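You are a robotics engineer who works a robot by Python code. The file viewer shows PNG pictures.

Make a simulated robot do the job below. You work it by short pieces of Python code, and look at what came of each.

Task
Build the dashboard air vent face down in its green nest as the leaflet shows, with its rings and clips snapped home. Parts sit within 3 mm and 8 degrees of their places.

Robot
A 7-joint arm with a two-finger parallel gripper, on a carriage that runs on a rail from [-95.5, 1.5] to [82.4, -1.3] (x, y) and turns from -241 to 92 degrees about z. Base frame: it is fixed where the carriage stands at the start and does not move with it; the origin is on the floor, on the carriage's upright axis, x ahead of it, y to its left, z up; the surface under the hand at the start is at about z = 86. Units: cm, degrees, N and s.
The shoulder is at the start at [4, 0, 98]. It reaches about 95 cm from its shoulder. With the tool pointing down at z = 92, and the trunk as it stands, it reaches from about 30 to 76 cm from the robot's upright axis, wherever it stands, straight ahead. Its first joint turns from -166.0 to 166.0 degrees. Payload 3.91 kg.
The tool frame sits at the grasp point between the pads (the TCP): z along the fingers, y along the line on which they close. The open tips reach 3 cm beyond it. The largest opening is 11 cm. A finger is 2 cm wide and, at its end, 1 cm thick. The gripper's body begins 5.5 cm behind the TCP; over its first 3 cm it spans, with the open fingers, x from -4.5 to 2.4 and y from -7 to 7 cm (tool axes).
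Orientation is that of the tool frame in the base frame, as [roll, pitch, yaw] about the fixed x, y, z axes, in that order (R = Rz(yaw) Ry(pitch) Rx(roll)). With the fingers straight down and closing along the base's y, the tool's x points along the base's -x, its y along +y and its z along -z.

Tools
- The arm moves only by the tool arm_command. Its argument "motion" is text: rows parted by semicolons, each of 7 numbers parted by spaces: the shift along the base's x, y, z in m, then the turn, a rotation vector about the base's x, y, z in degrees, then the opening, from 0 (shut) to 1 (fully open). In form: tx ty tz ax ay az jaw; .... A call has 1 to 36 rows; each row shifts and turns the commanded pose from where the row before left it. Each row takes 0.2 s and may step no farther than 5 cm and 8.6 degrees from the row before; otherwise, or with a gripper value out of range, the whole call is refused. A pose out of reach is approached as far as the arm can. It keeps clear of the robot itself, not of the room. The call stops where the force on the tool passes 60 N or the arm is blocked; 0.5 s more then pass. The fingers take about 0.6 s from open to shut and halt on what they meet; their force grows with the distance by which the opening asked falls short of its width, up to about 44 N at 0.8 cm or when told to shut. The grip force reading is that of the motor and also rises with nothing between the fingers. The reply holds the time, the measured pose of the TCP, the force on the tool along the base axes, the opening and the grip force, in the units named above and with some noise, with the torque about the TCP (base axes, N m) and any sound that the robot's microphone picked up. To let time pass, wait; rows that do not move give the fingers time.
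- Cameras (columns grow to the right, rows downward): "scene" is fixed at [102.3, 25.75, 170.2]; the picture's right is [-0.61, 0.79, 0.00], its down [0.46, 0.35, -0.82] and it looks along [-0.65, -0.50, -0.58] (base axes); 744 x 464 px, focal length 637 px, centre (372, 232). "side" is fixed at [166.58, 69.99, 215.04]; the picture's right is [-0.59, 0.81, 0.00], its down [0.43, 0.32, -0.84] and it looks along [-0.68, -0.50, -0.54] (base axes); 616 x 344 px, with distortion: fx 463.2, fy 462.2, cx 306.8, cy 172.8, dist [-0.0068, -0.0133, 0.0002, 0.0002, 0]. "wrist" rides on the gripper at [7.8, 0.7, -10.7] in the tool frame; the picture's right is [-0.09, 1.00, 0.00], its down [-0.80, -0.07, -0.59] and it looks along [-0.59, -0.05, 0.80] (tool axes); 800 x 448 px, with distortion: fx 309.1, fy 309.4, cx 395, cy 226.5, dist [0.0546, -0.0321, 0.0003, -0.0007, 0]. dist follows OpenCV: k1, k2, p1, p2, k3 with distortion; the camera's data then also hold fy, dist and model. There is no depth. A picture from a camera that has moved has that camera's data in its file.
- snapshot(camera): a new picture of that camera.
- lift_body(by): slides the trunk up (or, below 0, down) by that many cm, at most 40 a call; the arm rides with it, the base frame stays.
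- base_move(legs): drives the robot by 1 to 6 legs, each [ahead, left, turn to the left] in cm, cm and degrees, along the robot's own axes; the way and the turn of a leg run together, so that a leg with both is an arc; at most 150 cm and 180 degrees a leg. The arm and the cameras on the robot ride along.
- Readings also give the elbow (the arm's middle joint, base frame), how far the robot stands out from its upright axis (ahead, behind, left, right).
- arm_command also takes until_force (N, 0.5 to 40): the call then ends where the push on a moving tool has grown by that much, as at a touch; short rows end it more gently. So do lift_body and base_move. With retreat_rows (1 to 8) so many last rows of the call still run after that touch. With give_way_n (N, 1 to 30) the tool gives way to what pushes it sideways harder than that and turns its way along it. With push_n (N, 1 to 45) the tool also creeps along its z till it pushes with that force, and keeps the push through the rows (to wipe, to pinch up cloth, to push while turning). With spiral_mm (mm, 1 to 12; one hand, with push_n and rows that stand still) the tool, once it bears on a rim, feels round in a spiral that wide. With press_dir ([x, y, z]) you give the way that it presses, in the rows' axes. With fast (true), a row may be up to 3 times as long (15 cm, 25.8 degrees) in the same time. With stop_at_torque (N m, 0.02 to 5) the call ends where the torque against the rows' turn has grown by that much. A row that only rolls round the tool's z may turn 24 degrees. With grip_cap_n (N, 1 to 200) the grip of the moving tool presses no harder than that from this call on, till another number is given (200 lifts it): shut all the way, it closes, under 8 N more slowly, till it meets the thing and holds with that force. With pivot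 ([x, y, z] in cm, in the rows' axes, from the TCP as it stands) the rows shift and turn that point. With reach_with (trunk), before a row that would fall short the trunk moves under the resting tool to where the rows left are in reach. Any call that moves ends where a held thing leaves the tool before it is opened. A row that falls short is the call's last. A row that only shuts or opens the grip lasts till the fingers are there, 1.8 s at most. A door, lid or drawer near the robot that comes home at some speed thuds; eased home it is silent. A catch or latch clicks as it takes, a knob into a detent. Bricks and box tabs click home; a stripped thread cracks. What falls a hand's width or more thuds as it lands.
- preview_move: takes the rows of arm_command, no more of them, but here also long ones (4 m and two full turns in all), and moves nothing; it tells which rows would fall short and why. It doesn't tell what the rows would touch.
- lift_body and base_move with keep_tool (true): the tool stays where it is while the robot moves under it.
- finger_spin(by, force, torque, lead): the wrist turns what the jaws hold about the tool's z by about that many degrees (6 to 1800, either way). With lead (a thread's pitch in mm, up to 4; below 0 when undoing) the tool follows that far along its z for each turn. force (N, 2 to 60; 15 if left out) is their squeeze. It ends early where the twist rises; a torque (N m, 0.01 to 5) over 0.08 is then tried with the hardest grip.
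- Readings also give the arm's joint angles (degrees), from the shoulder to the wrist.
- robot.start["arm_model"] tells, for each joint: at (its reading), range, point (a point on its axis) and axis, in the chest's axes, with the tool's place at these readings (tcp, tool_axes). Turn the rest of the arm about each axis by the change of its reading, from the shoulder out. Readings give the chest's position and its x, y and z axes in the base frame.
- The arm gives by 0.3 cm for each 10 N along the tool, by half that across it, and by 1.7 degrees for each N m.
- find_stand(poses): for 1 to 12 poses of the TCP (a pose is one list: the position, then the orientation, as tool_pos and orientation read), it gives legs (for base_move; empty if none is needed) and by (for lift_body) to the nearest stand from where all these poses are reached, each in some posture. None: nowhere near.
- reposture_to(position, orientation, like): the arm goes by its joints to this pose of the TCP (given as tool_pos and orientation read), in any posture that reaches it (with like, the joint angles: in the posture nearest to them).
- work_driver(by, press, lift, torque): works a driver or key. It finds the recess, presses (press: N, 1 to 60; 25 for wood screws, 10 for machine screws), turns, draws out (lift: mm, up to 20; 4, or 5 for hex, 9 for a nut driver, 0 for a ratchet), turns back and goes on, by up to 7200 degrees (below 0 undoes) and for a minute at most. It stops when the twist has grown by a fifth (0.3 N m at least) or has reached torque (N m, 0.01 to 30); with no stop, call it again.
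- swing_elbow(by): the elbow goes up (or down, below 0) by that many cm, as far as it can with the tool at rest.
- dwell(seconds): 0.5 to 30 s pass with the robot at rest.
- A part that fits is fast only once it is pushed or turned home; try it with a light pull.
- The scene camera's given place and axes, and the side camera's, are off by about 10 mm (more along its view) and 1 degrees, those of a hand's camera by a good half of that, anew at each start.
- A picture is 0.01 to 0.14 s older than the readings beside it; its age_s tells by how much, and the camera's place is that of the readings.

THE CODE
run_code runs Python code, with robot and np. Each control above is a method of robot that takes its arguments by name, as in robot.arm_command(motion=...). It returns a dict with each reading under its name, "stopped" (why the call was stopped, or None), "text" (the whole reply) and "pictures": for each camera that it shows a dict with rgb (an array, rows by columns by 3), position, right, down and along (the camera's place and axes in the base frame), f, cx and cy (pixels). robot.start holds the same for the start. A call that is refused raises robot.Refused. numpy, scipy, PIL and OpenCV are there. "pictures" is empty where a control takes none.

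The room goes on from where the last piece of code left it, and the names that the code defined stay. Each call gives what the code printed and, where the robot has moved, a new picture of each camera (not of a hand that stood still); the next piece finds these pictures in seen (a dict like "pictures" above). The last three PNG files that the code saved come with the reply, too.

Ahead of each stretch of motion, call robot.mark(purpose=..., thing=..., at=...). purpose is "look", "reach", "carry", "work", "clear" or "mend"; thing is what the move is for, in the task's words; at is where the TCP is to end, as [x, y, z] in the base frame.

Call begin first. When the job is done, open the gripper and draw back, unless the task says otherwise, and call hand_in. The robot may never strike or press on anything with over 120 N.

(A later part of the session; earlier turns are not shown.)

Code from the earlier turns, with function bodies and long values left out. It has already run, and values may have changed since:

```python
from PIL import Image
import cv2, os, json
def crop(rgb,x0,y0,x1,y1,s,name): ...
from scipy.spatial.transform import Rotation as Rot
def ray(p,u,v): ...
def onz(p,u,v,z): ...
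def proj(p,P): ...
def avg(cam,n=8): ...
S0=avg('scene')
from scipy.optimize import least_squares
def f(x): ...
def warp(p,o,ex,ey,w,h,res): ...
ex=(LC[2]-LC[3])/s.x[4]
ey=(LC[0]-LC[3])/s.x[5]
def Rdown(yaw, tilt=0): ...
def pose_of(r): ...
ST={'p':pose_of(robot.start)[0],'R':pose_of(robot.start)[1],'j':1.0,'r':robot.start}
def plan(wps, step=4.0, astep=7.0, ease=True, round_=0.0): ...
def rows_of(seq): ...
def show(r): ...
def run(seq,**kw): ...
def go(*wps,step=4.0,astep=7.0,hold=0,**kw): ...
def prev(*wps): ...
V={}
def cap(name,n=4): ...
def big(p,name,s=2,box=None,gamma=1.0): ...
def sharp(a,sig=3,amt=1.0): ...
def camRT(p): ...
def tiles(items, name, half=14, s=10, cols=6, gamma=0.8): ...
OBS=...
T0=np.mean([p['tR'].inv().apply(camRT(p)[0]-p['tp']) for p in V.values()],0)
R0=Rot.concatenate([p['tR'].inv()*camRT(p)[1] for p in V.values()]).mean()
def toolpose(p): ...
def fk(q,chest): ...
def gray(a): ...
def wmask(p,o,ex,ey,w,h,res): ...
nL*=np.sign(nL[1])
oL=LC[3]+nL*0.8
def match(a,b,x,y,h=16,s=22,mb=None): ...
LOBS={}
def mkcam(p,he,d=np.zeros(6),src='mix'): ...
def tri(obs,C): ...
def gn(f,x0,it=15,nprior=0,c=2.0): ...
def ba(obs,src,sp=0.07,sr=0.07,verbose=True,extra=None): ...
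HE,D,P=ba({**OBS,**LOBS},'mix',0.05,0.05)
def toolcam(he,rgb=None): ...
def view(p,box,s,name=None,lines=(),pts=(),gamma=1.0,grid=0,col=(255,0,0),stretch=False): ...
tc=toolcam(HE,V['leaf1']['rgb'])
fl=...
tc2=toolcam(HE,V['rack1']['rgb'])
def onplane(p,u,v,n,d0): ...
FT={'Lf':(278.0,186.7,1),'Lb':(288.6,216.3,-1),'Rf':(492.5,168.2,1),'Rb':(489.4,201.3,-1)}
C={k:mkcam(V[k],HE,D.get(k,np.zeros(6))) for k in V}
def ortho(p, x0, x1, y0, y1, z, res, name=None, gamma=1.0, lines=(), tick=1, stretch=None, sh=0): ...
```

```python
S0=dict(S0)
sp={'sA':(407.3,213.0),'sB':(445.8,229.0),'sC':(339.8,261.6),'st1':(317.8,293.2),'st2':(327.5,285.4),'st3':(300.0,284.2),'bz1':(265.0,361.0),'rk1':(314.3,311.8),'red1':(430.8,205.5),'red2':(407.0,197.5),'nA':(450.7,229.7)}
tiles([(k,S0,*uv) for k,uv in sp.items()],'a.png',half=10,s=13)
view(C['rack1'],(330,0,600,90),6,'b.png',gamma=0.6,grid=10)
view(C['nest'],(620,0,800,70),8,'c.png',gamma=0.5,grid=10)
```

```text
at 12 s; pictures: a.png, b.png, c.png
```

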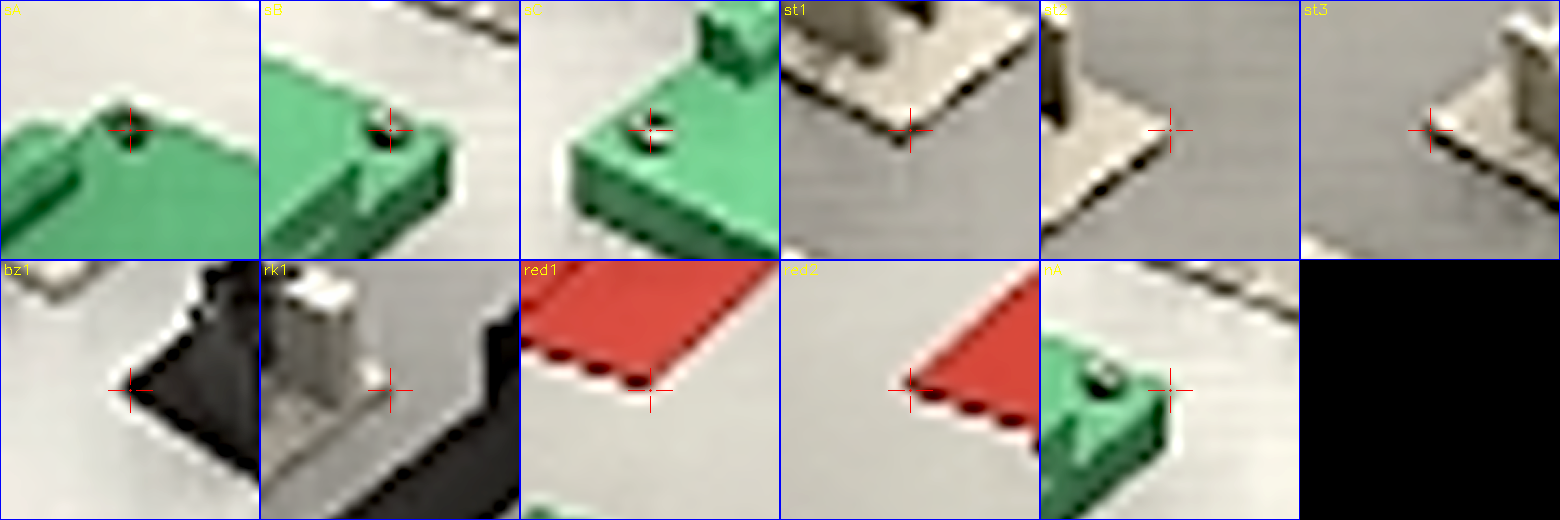

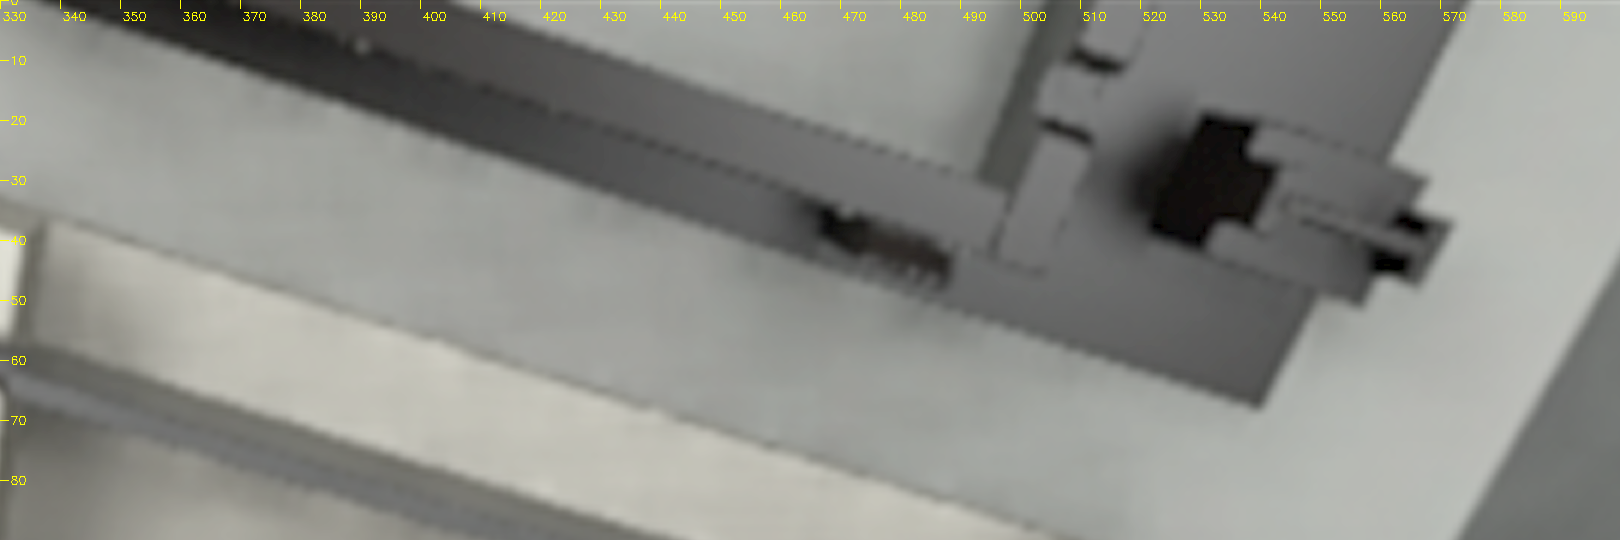

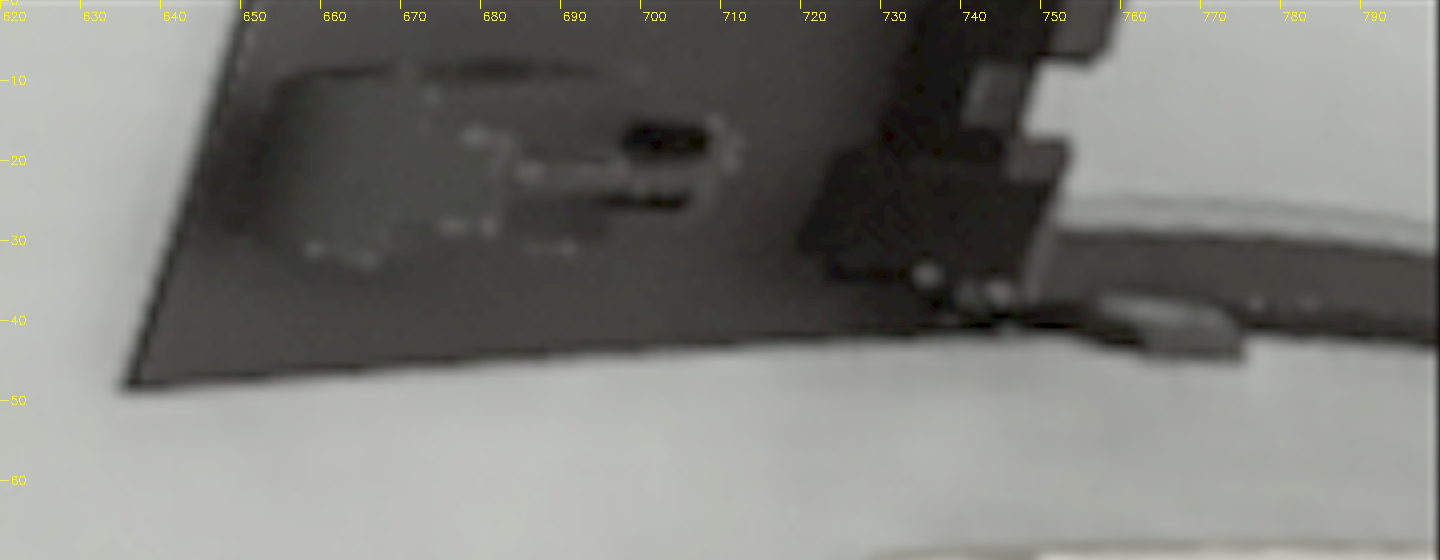

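```python
sp={'sA':(407.3,212.6),'sB':(445.6,228.5),'sC':(339.9,261.5),'st1':(317.2,293.3),'st2':(327.5,285.2),'st3':(299.3,283.7),'bz1':(264.3,360.9),'rk1':(314.5,311.6),'red1':(430.7,205.0),'red2':(406.5,197.0),'nA':(450.5,229.3)}
Sraw=dict(S0)
def scam(x,base=Sraw):
    c,Rc=camRT(base);M=(Rot.from_rotvec(x[3:],degrees=True)*Rc).as_matrix();q=dict(base);q.update(position=c+x[:3],right=M[:,0],down=M[:,1],along=M[:,2]);return q
s=least_squares(lambda x:np.concatenate([x/1.0,((proj(scam(x),np.array([P[k] for k in sp]))-np.array(list(sp.values())))/0.5).ravel()]),np.zeros(6))
SX=s.x;print(SX.round(2),(s.fun[6:]*0.5).round(1).reshape(-1,2).tolist());SC=scam(SX)
def scene_now(n=4):
    p=avg('scene',n);q=dict(SC);q['rgb']=p['rgb'];return q
def fr(o,yaw):
    R=Rot.from_euler('z',yaw,degrees=True);o=np.array(o,float)
    return lambda L:R.apply(np.array(L,float))+o
def rect(x0,x1,y0,y1,z):return [(x0,y0,z),(x1,y0,z),(x1,y1,z),(x0,y1,z),(x0,y0,z)]
print('corner',onz(C['nest'],635,49,86.0).round(2),onz(C['bez1'],368.3,246.7,86.2).round(2),onz(C['rack1'],540.2,68.2,86.2).round(2),onz(C['bez1'],460.5,241.3,86.2).round(2))
B=fr([39.6,-31.7,86.0],-0.85)
L=[B(rect(-12.3,10,-4.75,4.75,0.2)),B(rect(-6.6,6.6,-4.2,4.2,2.0)),B(rect(-6,6,-3.6,3.6,2.0)),B(rect(-6,6,-3.6,3.6,0))]
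view(C['bez1'],(310,0,500,270),5,'a.png',lines=L,gamma=0.55,grid=20)
view(C['rack1'],(330,0,600,90),6,'b.png',lines=L,gamma=0.6,grid=10)
view(SC,(255,280,395,395),10,'c.png',lines=L,gamma=0.45,grid=10)
```

```text
[-1.13  1.37 -0.29  0.03  0.29 -0.06] [[-0.1, 0.1], [-0.4, 0.3], [0.0, -0.2], [0.1, -0.6], [0.4, -0.4], [0.6, -0.2], [-0.4, 1.4], [0.2, -0.9], [-0.2, 0.3], [-0.1, -0.0], [-0.0, 0.2]]
corner [ 27.19 -36.27  86.  ] [ 49.53 -36.57  86.2 ] [ 49.66 -36.6   86.2 ] [ 49.7  -26.95  86.2 ]
at 12 s; pictures: a.png, b.png, c.png
```

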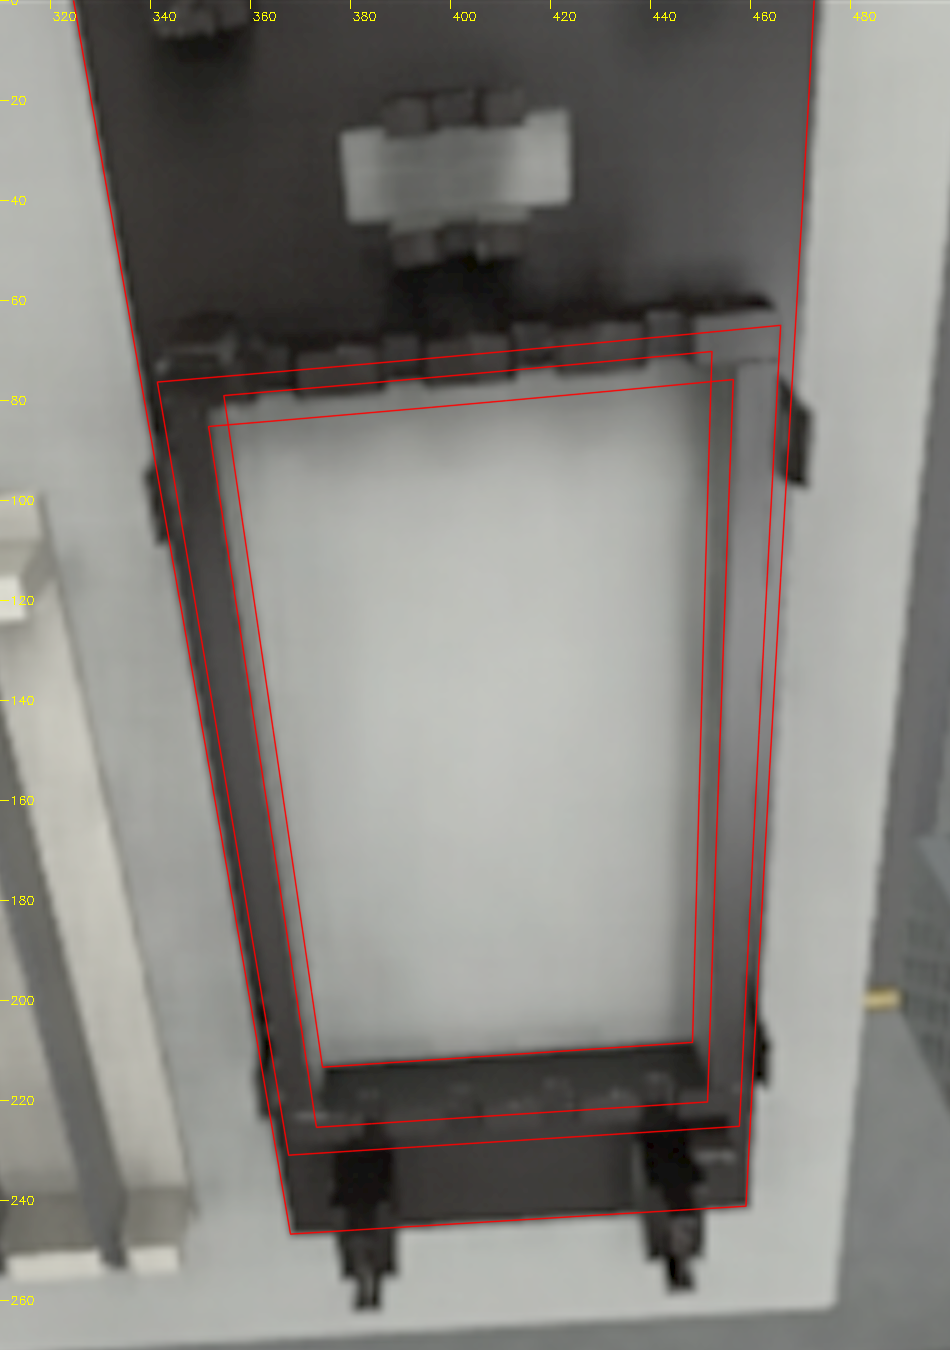

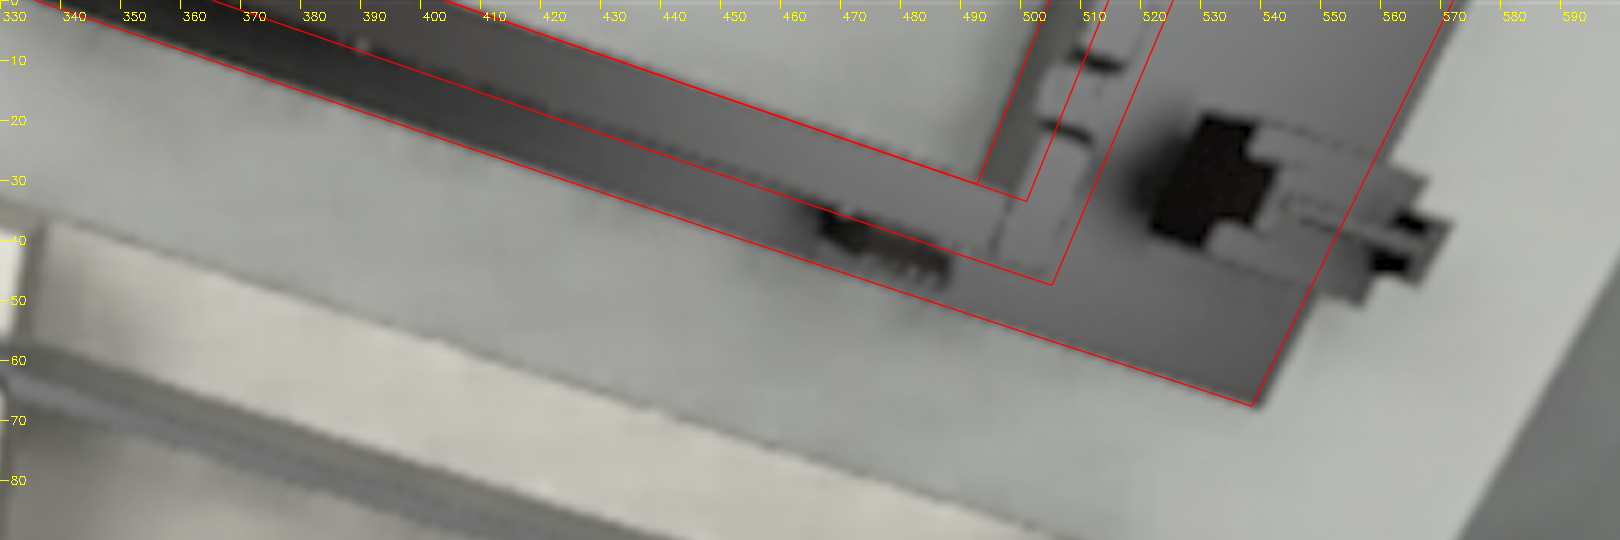

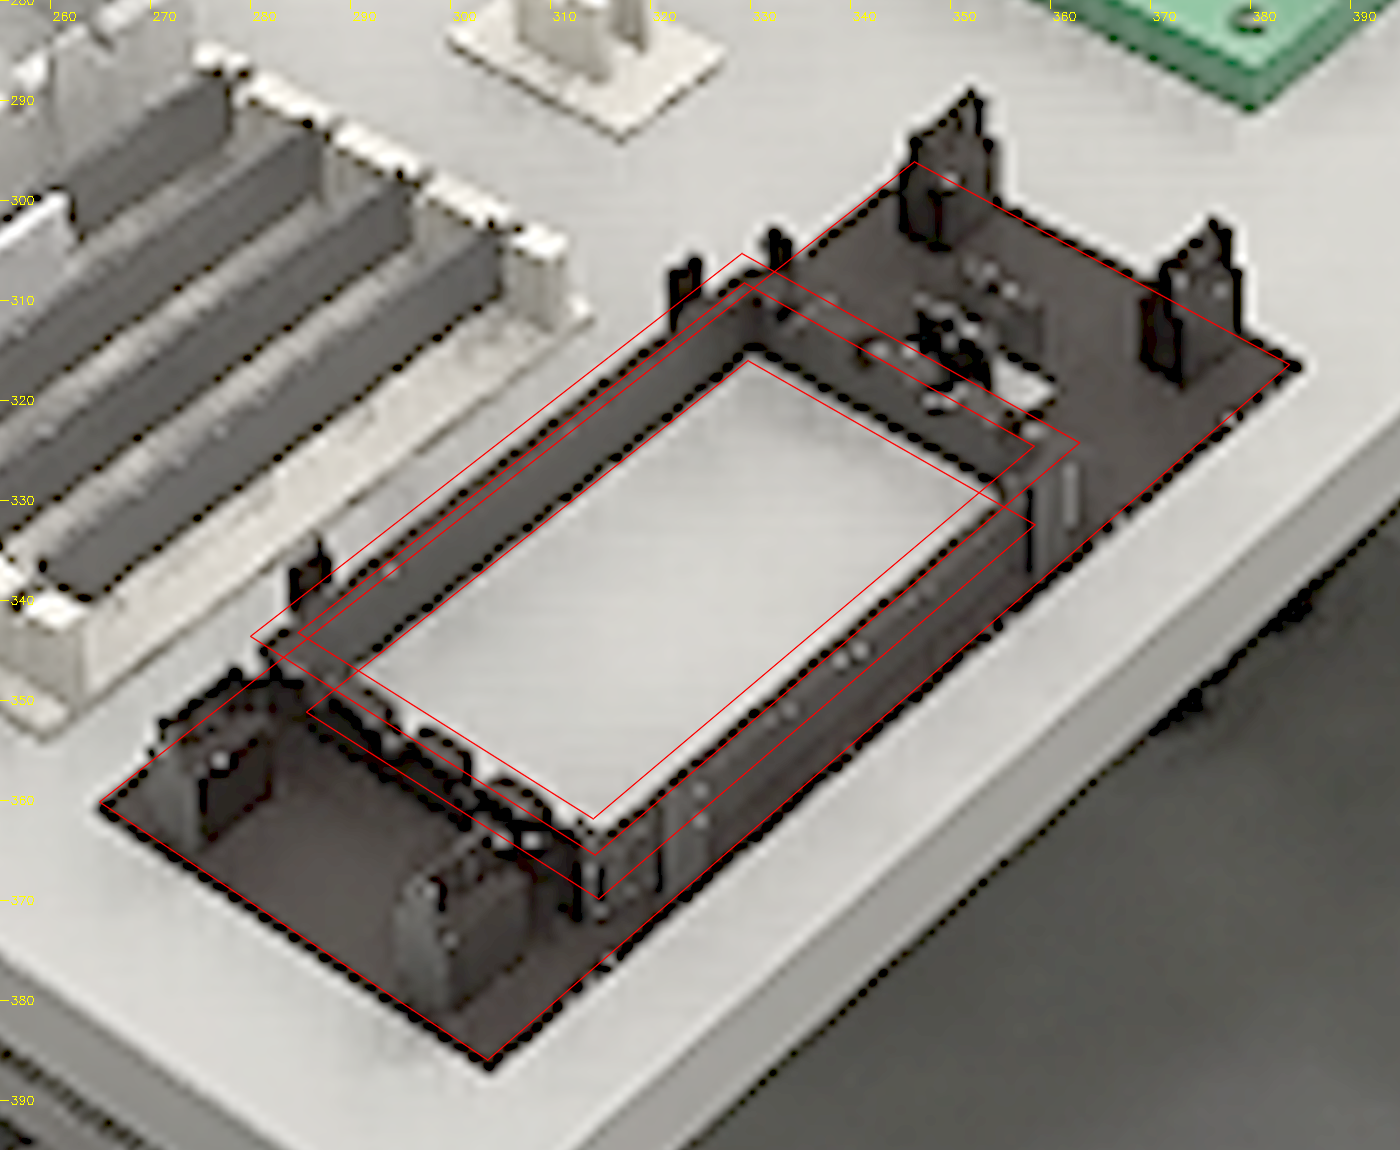

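```python
YAW=-0.85
RX=Rdown(180+YAW)
robot.mark(purpose='reach',thing='bezel (front frame)',at=[38.9,-31.7,89.55])
r=go(([38.9,-31.7,93.5],RX,0.91),([38.9,-31.7,89.55],RX,0.91),step=3)
p=cap('bez2');C['bez2']=mkcam(p,HE)
B=fr([39.5,-31.7,86.0],-0.85)
L=[B(rect(-12.3,10.1,-4.8,4.8,0.2)),B(rect(-6.7,6.7,-4.2,4.2,1.75)),B(rect(-6.1,6.1,-3.6,3.6,1.75)),B(rect(-6.1,6.1,-3.6,3.6,0))]
view(C['bez2'],(200,0,600,290),4,'a.png',lines=L,gamma=0.55,grid=20)
```

```text
{'time_s': 13.4, 'tool_pos': [38.9, -31.81, 89.64], 'orientation': [179.9, -0.2, 178.9], 'contact_force': [0.5, 0.0, -0.6], 'torque': [0.0, 0.02, 0.01], 'opening': 9.98, 'grip_force': 0.1, 'stopped': None}
   joint angles: [53.9, 23.2, 14.1, 109.6, -7.5, 48.3, -34.8] | joints allow a turn about the tool's z of: [270.0, -180.0]
at 13 s; pictures: scene, wrist, side, a.png
```

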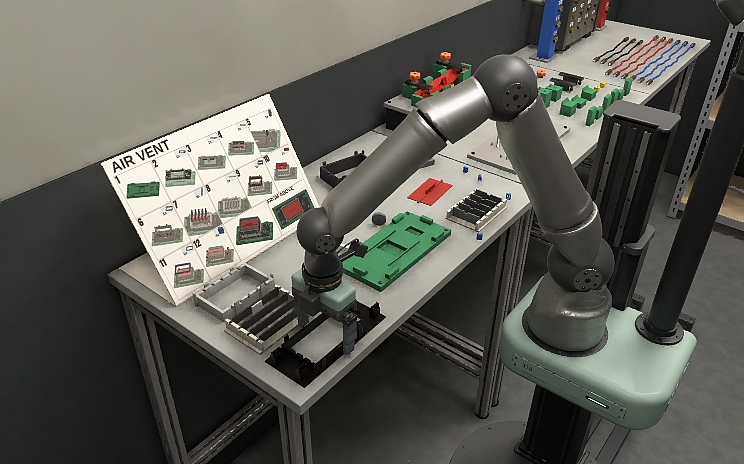

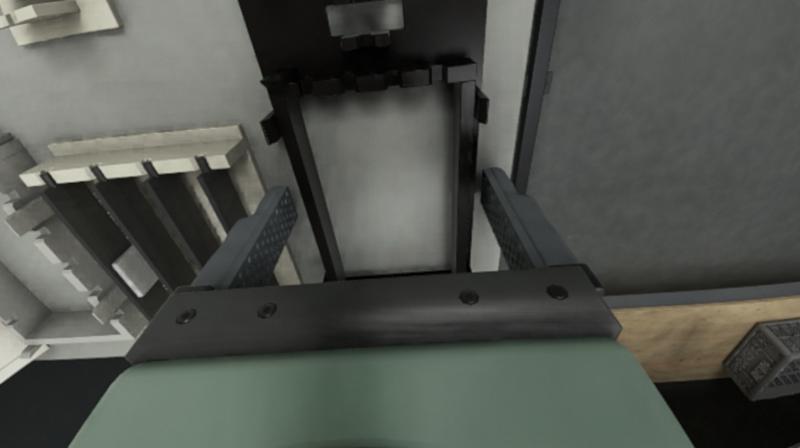

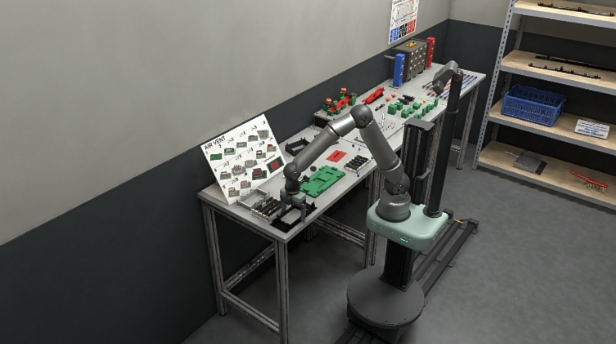

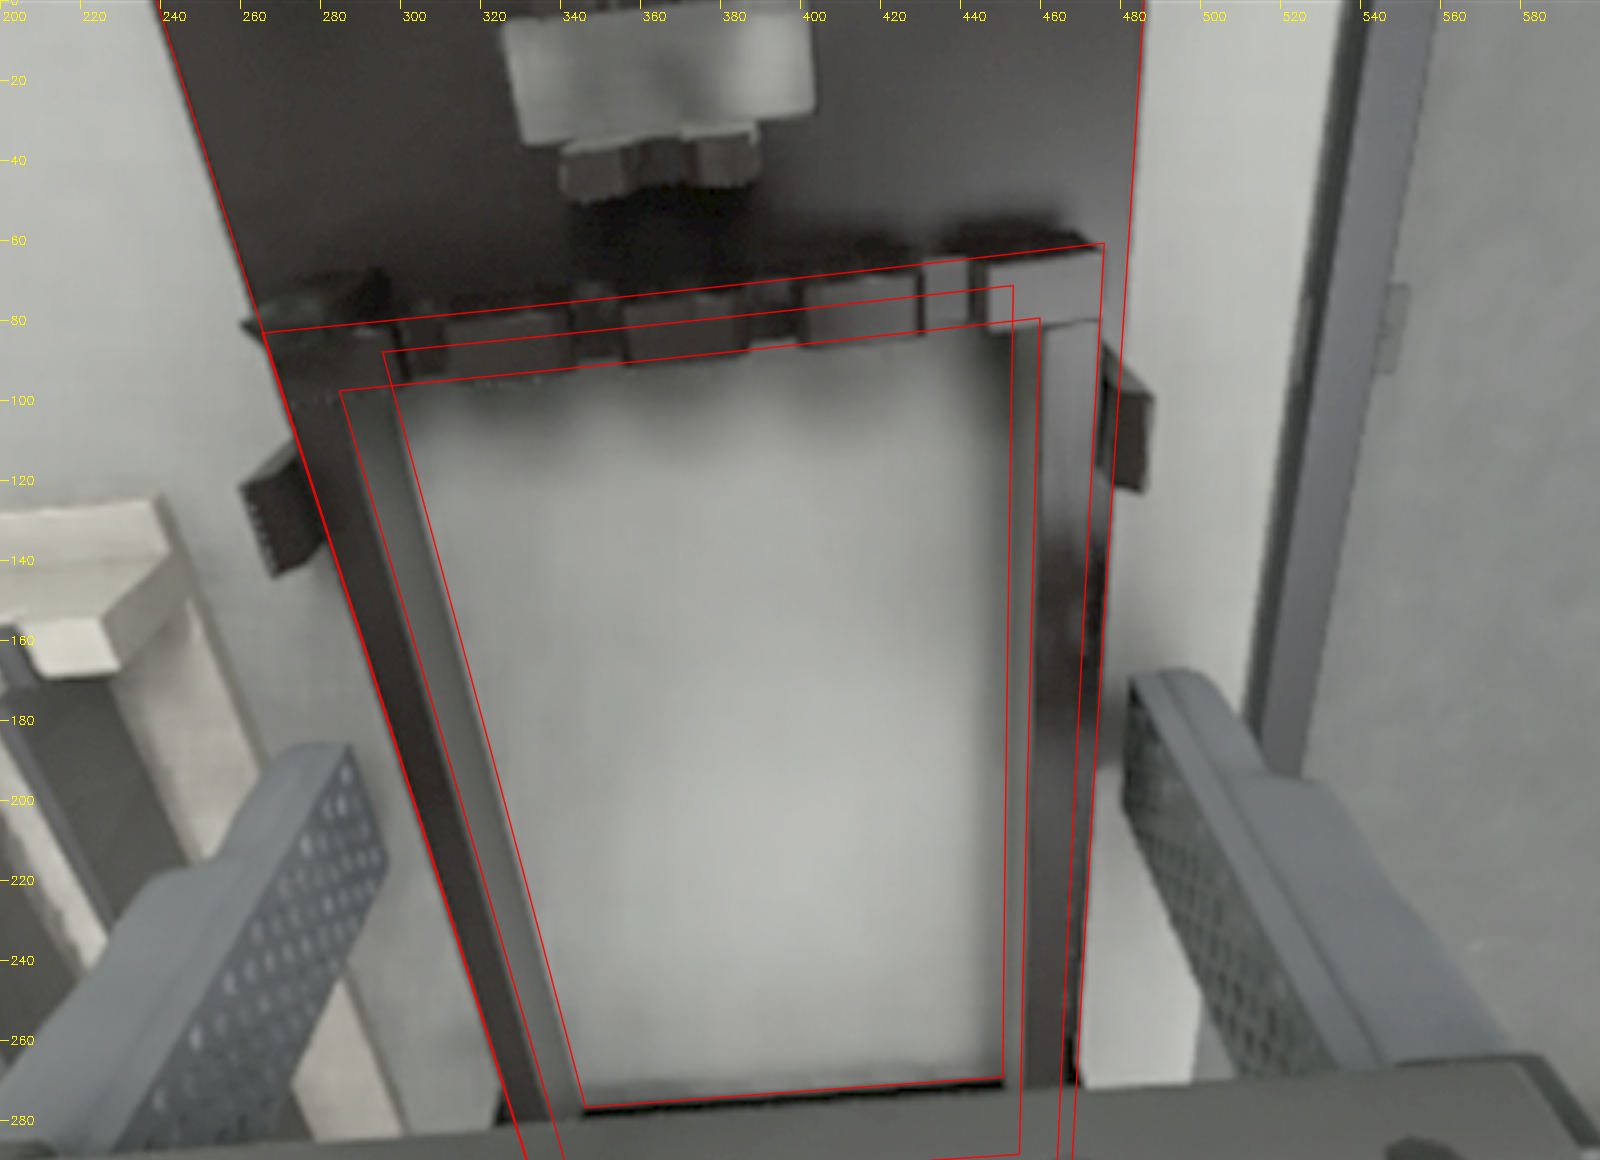

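```python
def grip(j=0.0,cap_=20,n=1):
    return run([(ST['p'],ST['R'],j)]*n,grip_cap_n=cap_)
r=grip(0.0,20)
p=cap('bez3');C['bez3']=mkcam(p,HE)
view(C['bez3'],(200,0,600,290),4,'a.png',lines=L,gamma=0.55,grid=20)
```

```text
{'time_s': 14.7, 'tool_pos': [38.75, -31.88, 89.56], 'orientation': [179.9, -0.2, 178.9], 'contact_force': [-0.3, 0.2, -0.3], 'torque': [-0.04, 0.12, -0.06], 'opening': 8.35, 'grip_force': 16.9, 'stopped': None}
   mean force: [-0.09, -0.01, -0.2] | joint angles: [54.0, 23.2, 14.1, 109.6, -7.4, 48.2, -34.9] | joints allow a turn about the tool's z of: [270.0, -180.0]
at 15 s; pictures: scene, wrist, side, a.png
```

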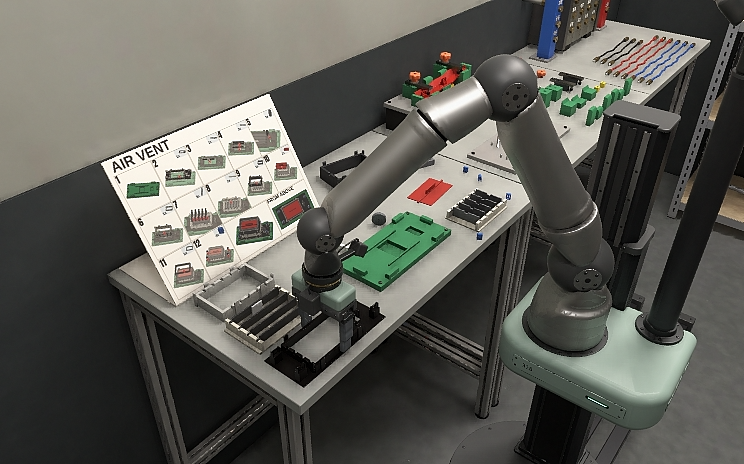

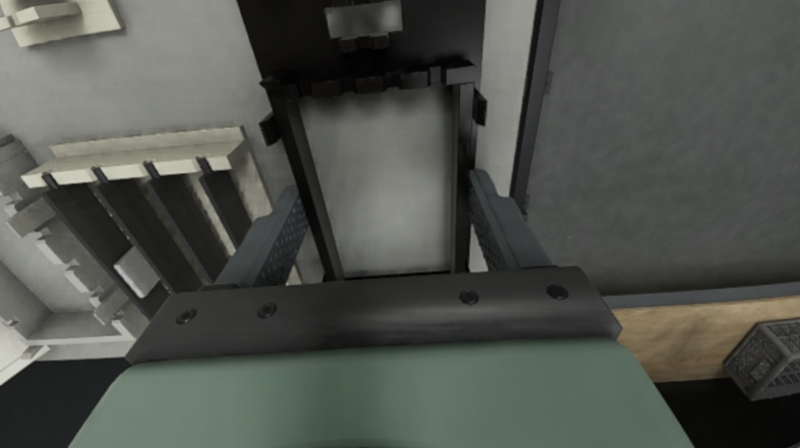

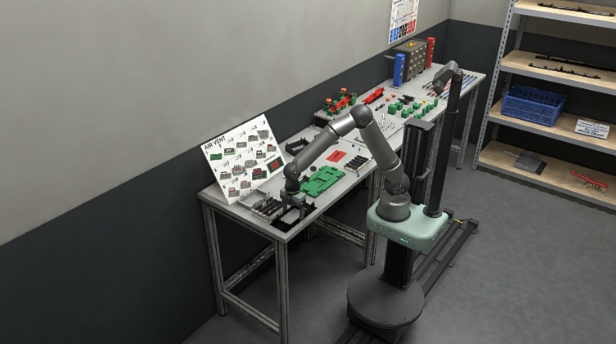

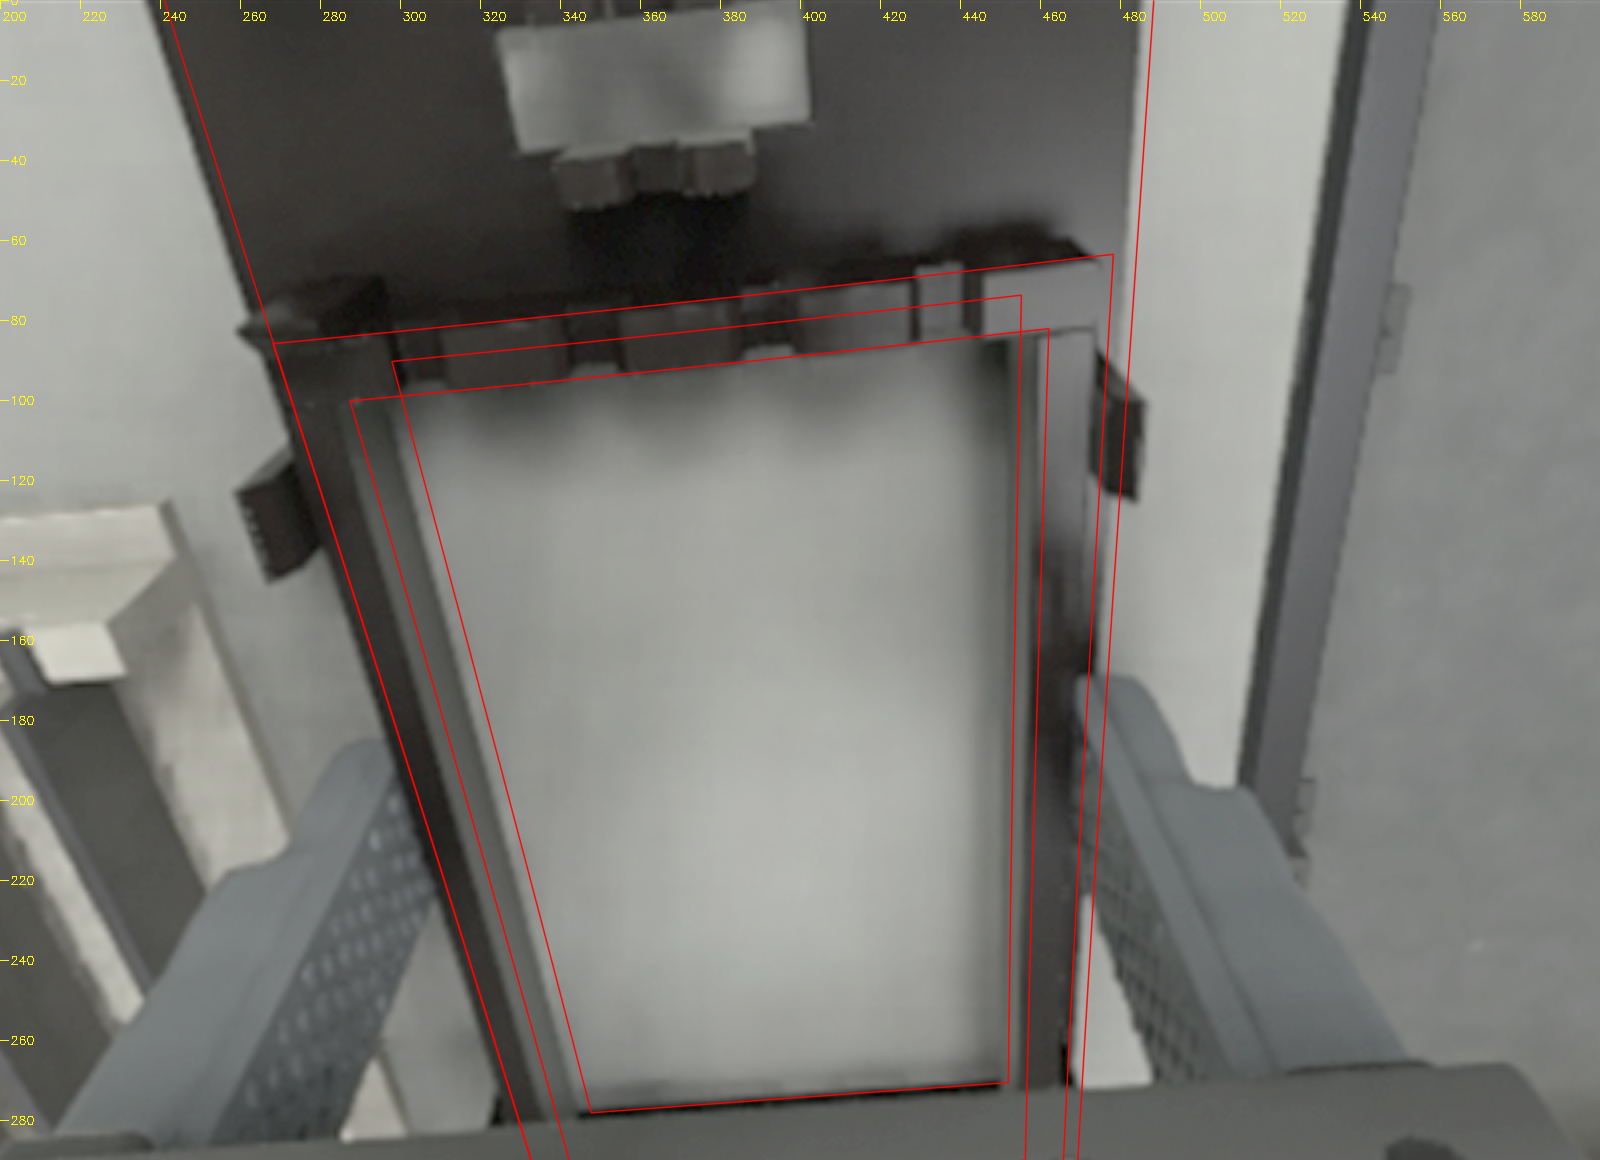

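```python
N0=np.array([9.87,-37.94,87.3]);N=fr(N0,YAW)
robot.mark(purpose='carry',thing='bezel into the green nest',at=[9.19,-37.93,90.9])
r=go(([38.5,-31.8,93],RX,0),([35,-32.3,95],RX,0),([12,-37.5,95],RX,0),([9.19,-37.93,92.8],RX,0),step=3.5,hold=1)
p=cap('bez4');C['bez4']=mkcam(p,HE)
NL=[N(rect(-2.03,2.03,-2.8,2.8,0)),N(rect(-14.2,12,-6.25,6.25,0)),N(rect(-5.7,5.7,3.2,3.45,0.2)),N(rect(-5.7,5.7,-3.45,-3.2,0.2)),N(rect(-9.6,-7.35,-2,2,0))]
B=fr(C['bez4']['T']+[0.68,0,-3.6],YAW)
L=[B(rect(-12.3,10.1,-4.8,4.8,0.2)),B(rect(-6.7,6.7,-4.2,4.2,1.75)),B(rect(-6.1,6.1,-3.6,3.6,0))]
view(C['bez4'],(200,0,600,290),4,'a.png',lines=L+NL,gamma=0.6,grid=20)
print(C['bez4']['T'])
```

```text
{'time_s': 17.7, 'tool_pos': [9.11, -37.98, 92.75], 'orientation': [180.0, 0.0, 178.9], 'contact_force': [-0.5, 0.0, -1.8], 'torque': [0.01, 0.02, 0.0], 'opening': 8.34, 'grip_force': 16.9, 'stopped': None}
   joint angles: [80.6, 8.6, -1.8, 124.4, 0.4, 47.0, -81.6] | joints allow a turn about the tool's z of: [260.0, -90.0]
[  9.09940414 -37.89774834  92.73845019]
at 18 s; pictures: scene, wrist, side, a.png
```

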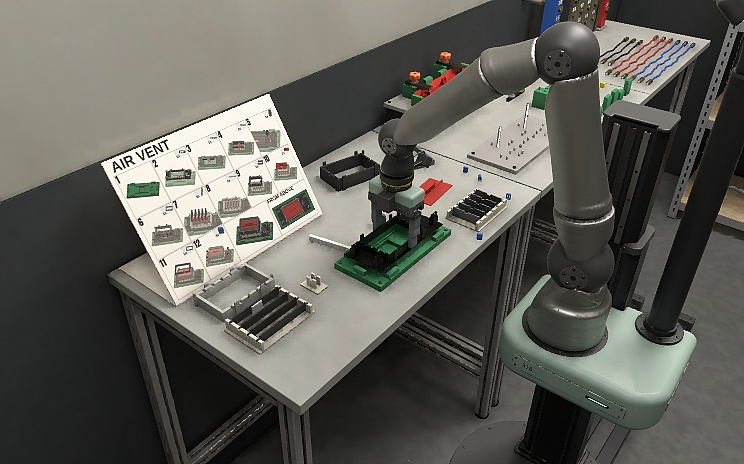

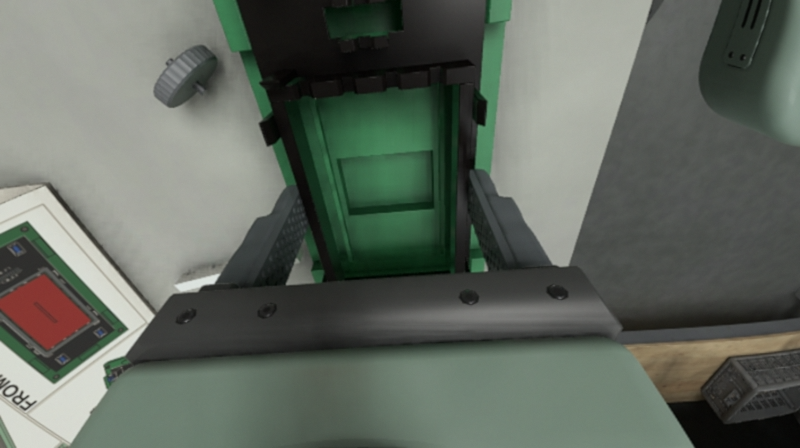

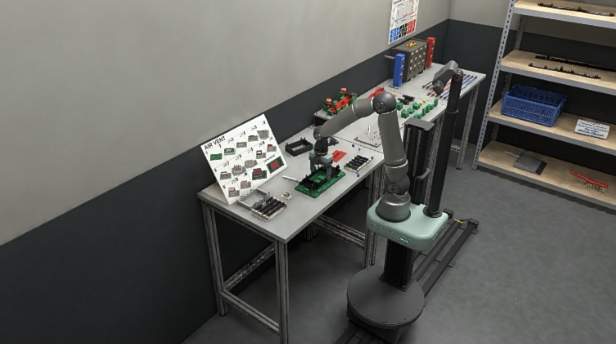

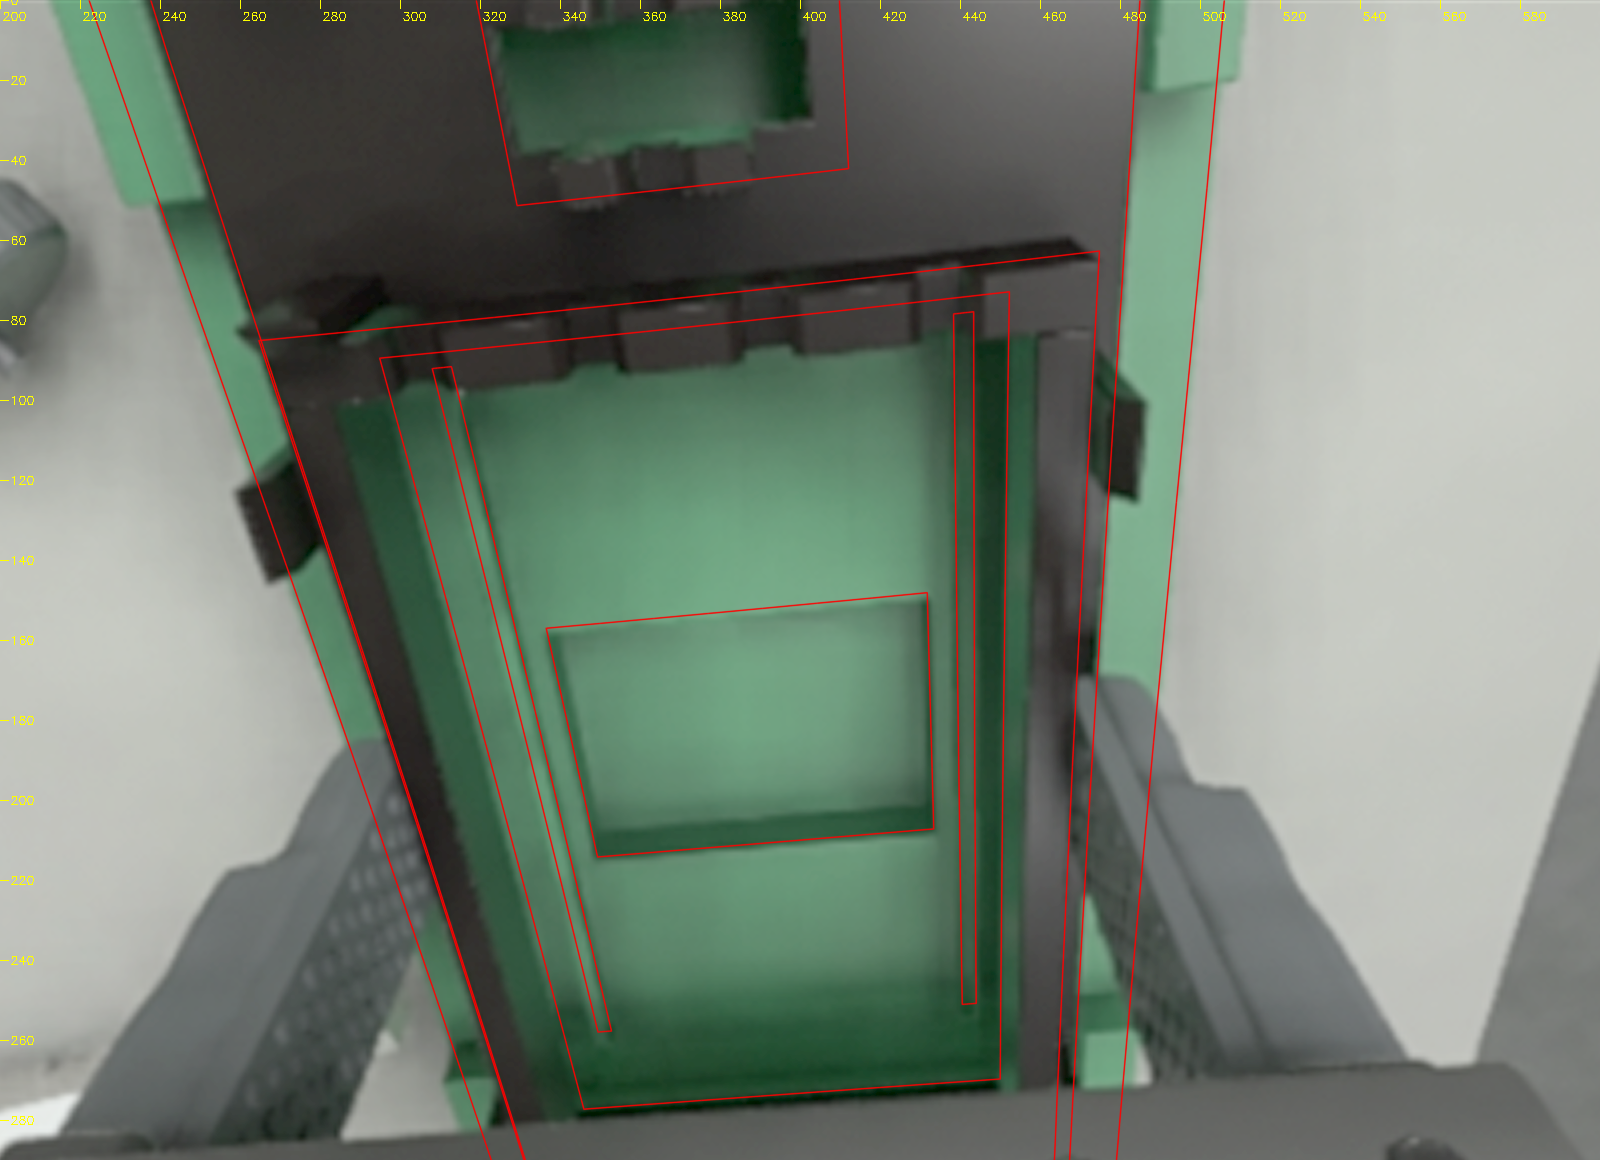

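```python
def down(dz,f=4,dxy=(0,0),st=0.4,j=None,**kw):
    n=int(np.ceil(abs(dz)/st));p0=ST['p'].copy();j=ST['j'] if j is None else j
    seq=[(p0+np.array([dxy[0]*min(1,(i+1)/1),dxy[1]*min(1,(i+1)/1),-dz*(i+1)/n]),ST['R'],j) for i in range(n)]
    return run(seq,until_force=f,**kw)
r=down(2.3,4,(0.08,0),st=0.3)
p=cap('bez5');C['bez5']=mkcam(p,HE);print(C['bez5']['T'])
B=N
L=[B(rect(-12.3,10.1,-4.8,4.8,0.2)),B(rect(-6.7,6.7,-4.2,4.2,1.75)),B(rect(-6.1,6.1,-3.6,3.6,0))]
view(C['bez5'],(200,0,600,290),4,'a.png',lines=L+NL,gamma=0.6,grid=20)
```

```text
{'time_s': 19.9, 'tool_pos': [9.3, -37.92, 91.09], 'orientation': [180.0, -0.1, 178.9], 'contact_force': [0.7, -0.3, 0.3], 'torque': [0.03, 0.14, 0.03], 'opening': 8.34, 'grip_force': 17.5, 'stopped': "stopped in row 8: the force on the tool changed by as much as was asked; the commanded pose now lies on the row's line, as far along as the tool got"}
   joint angles: [80.1, 10.4, -1.9, 125.3, 0.2, 44.5, -81.1] | joints allow a turn about the tool's z of: [310.0, -100.0] | stopped in row 8: the force on the tool changed by as much as was asked; the commanded pose now lies on the row's line, as far along as the tool got
[  9.31016249 -37.98856948  91.03566464]
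at 20 s; pictures: scene, wrist, side, a.png
```

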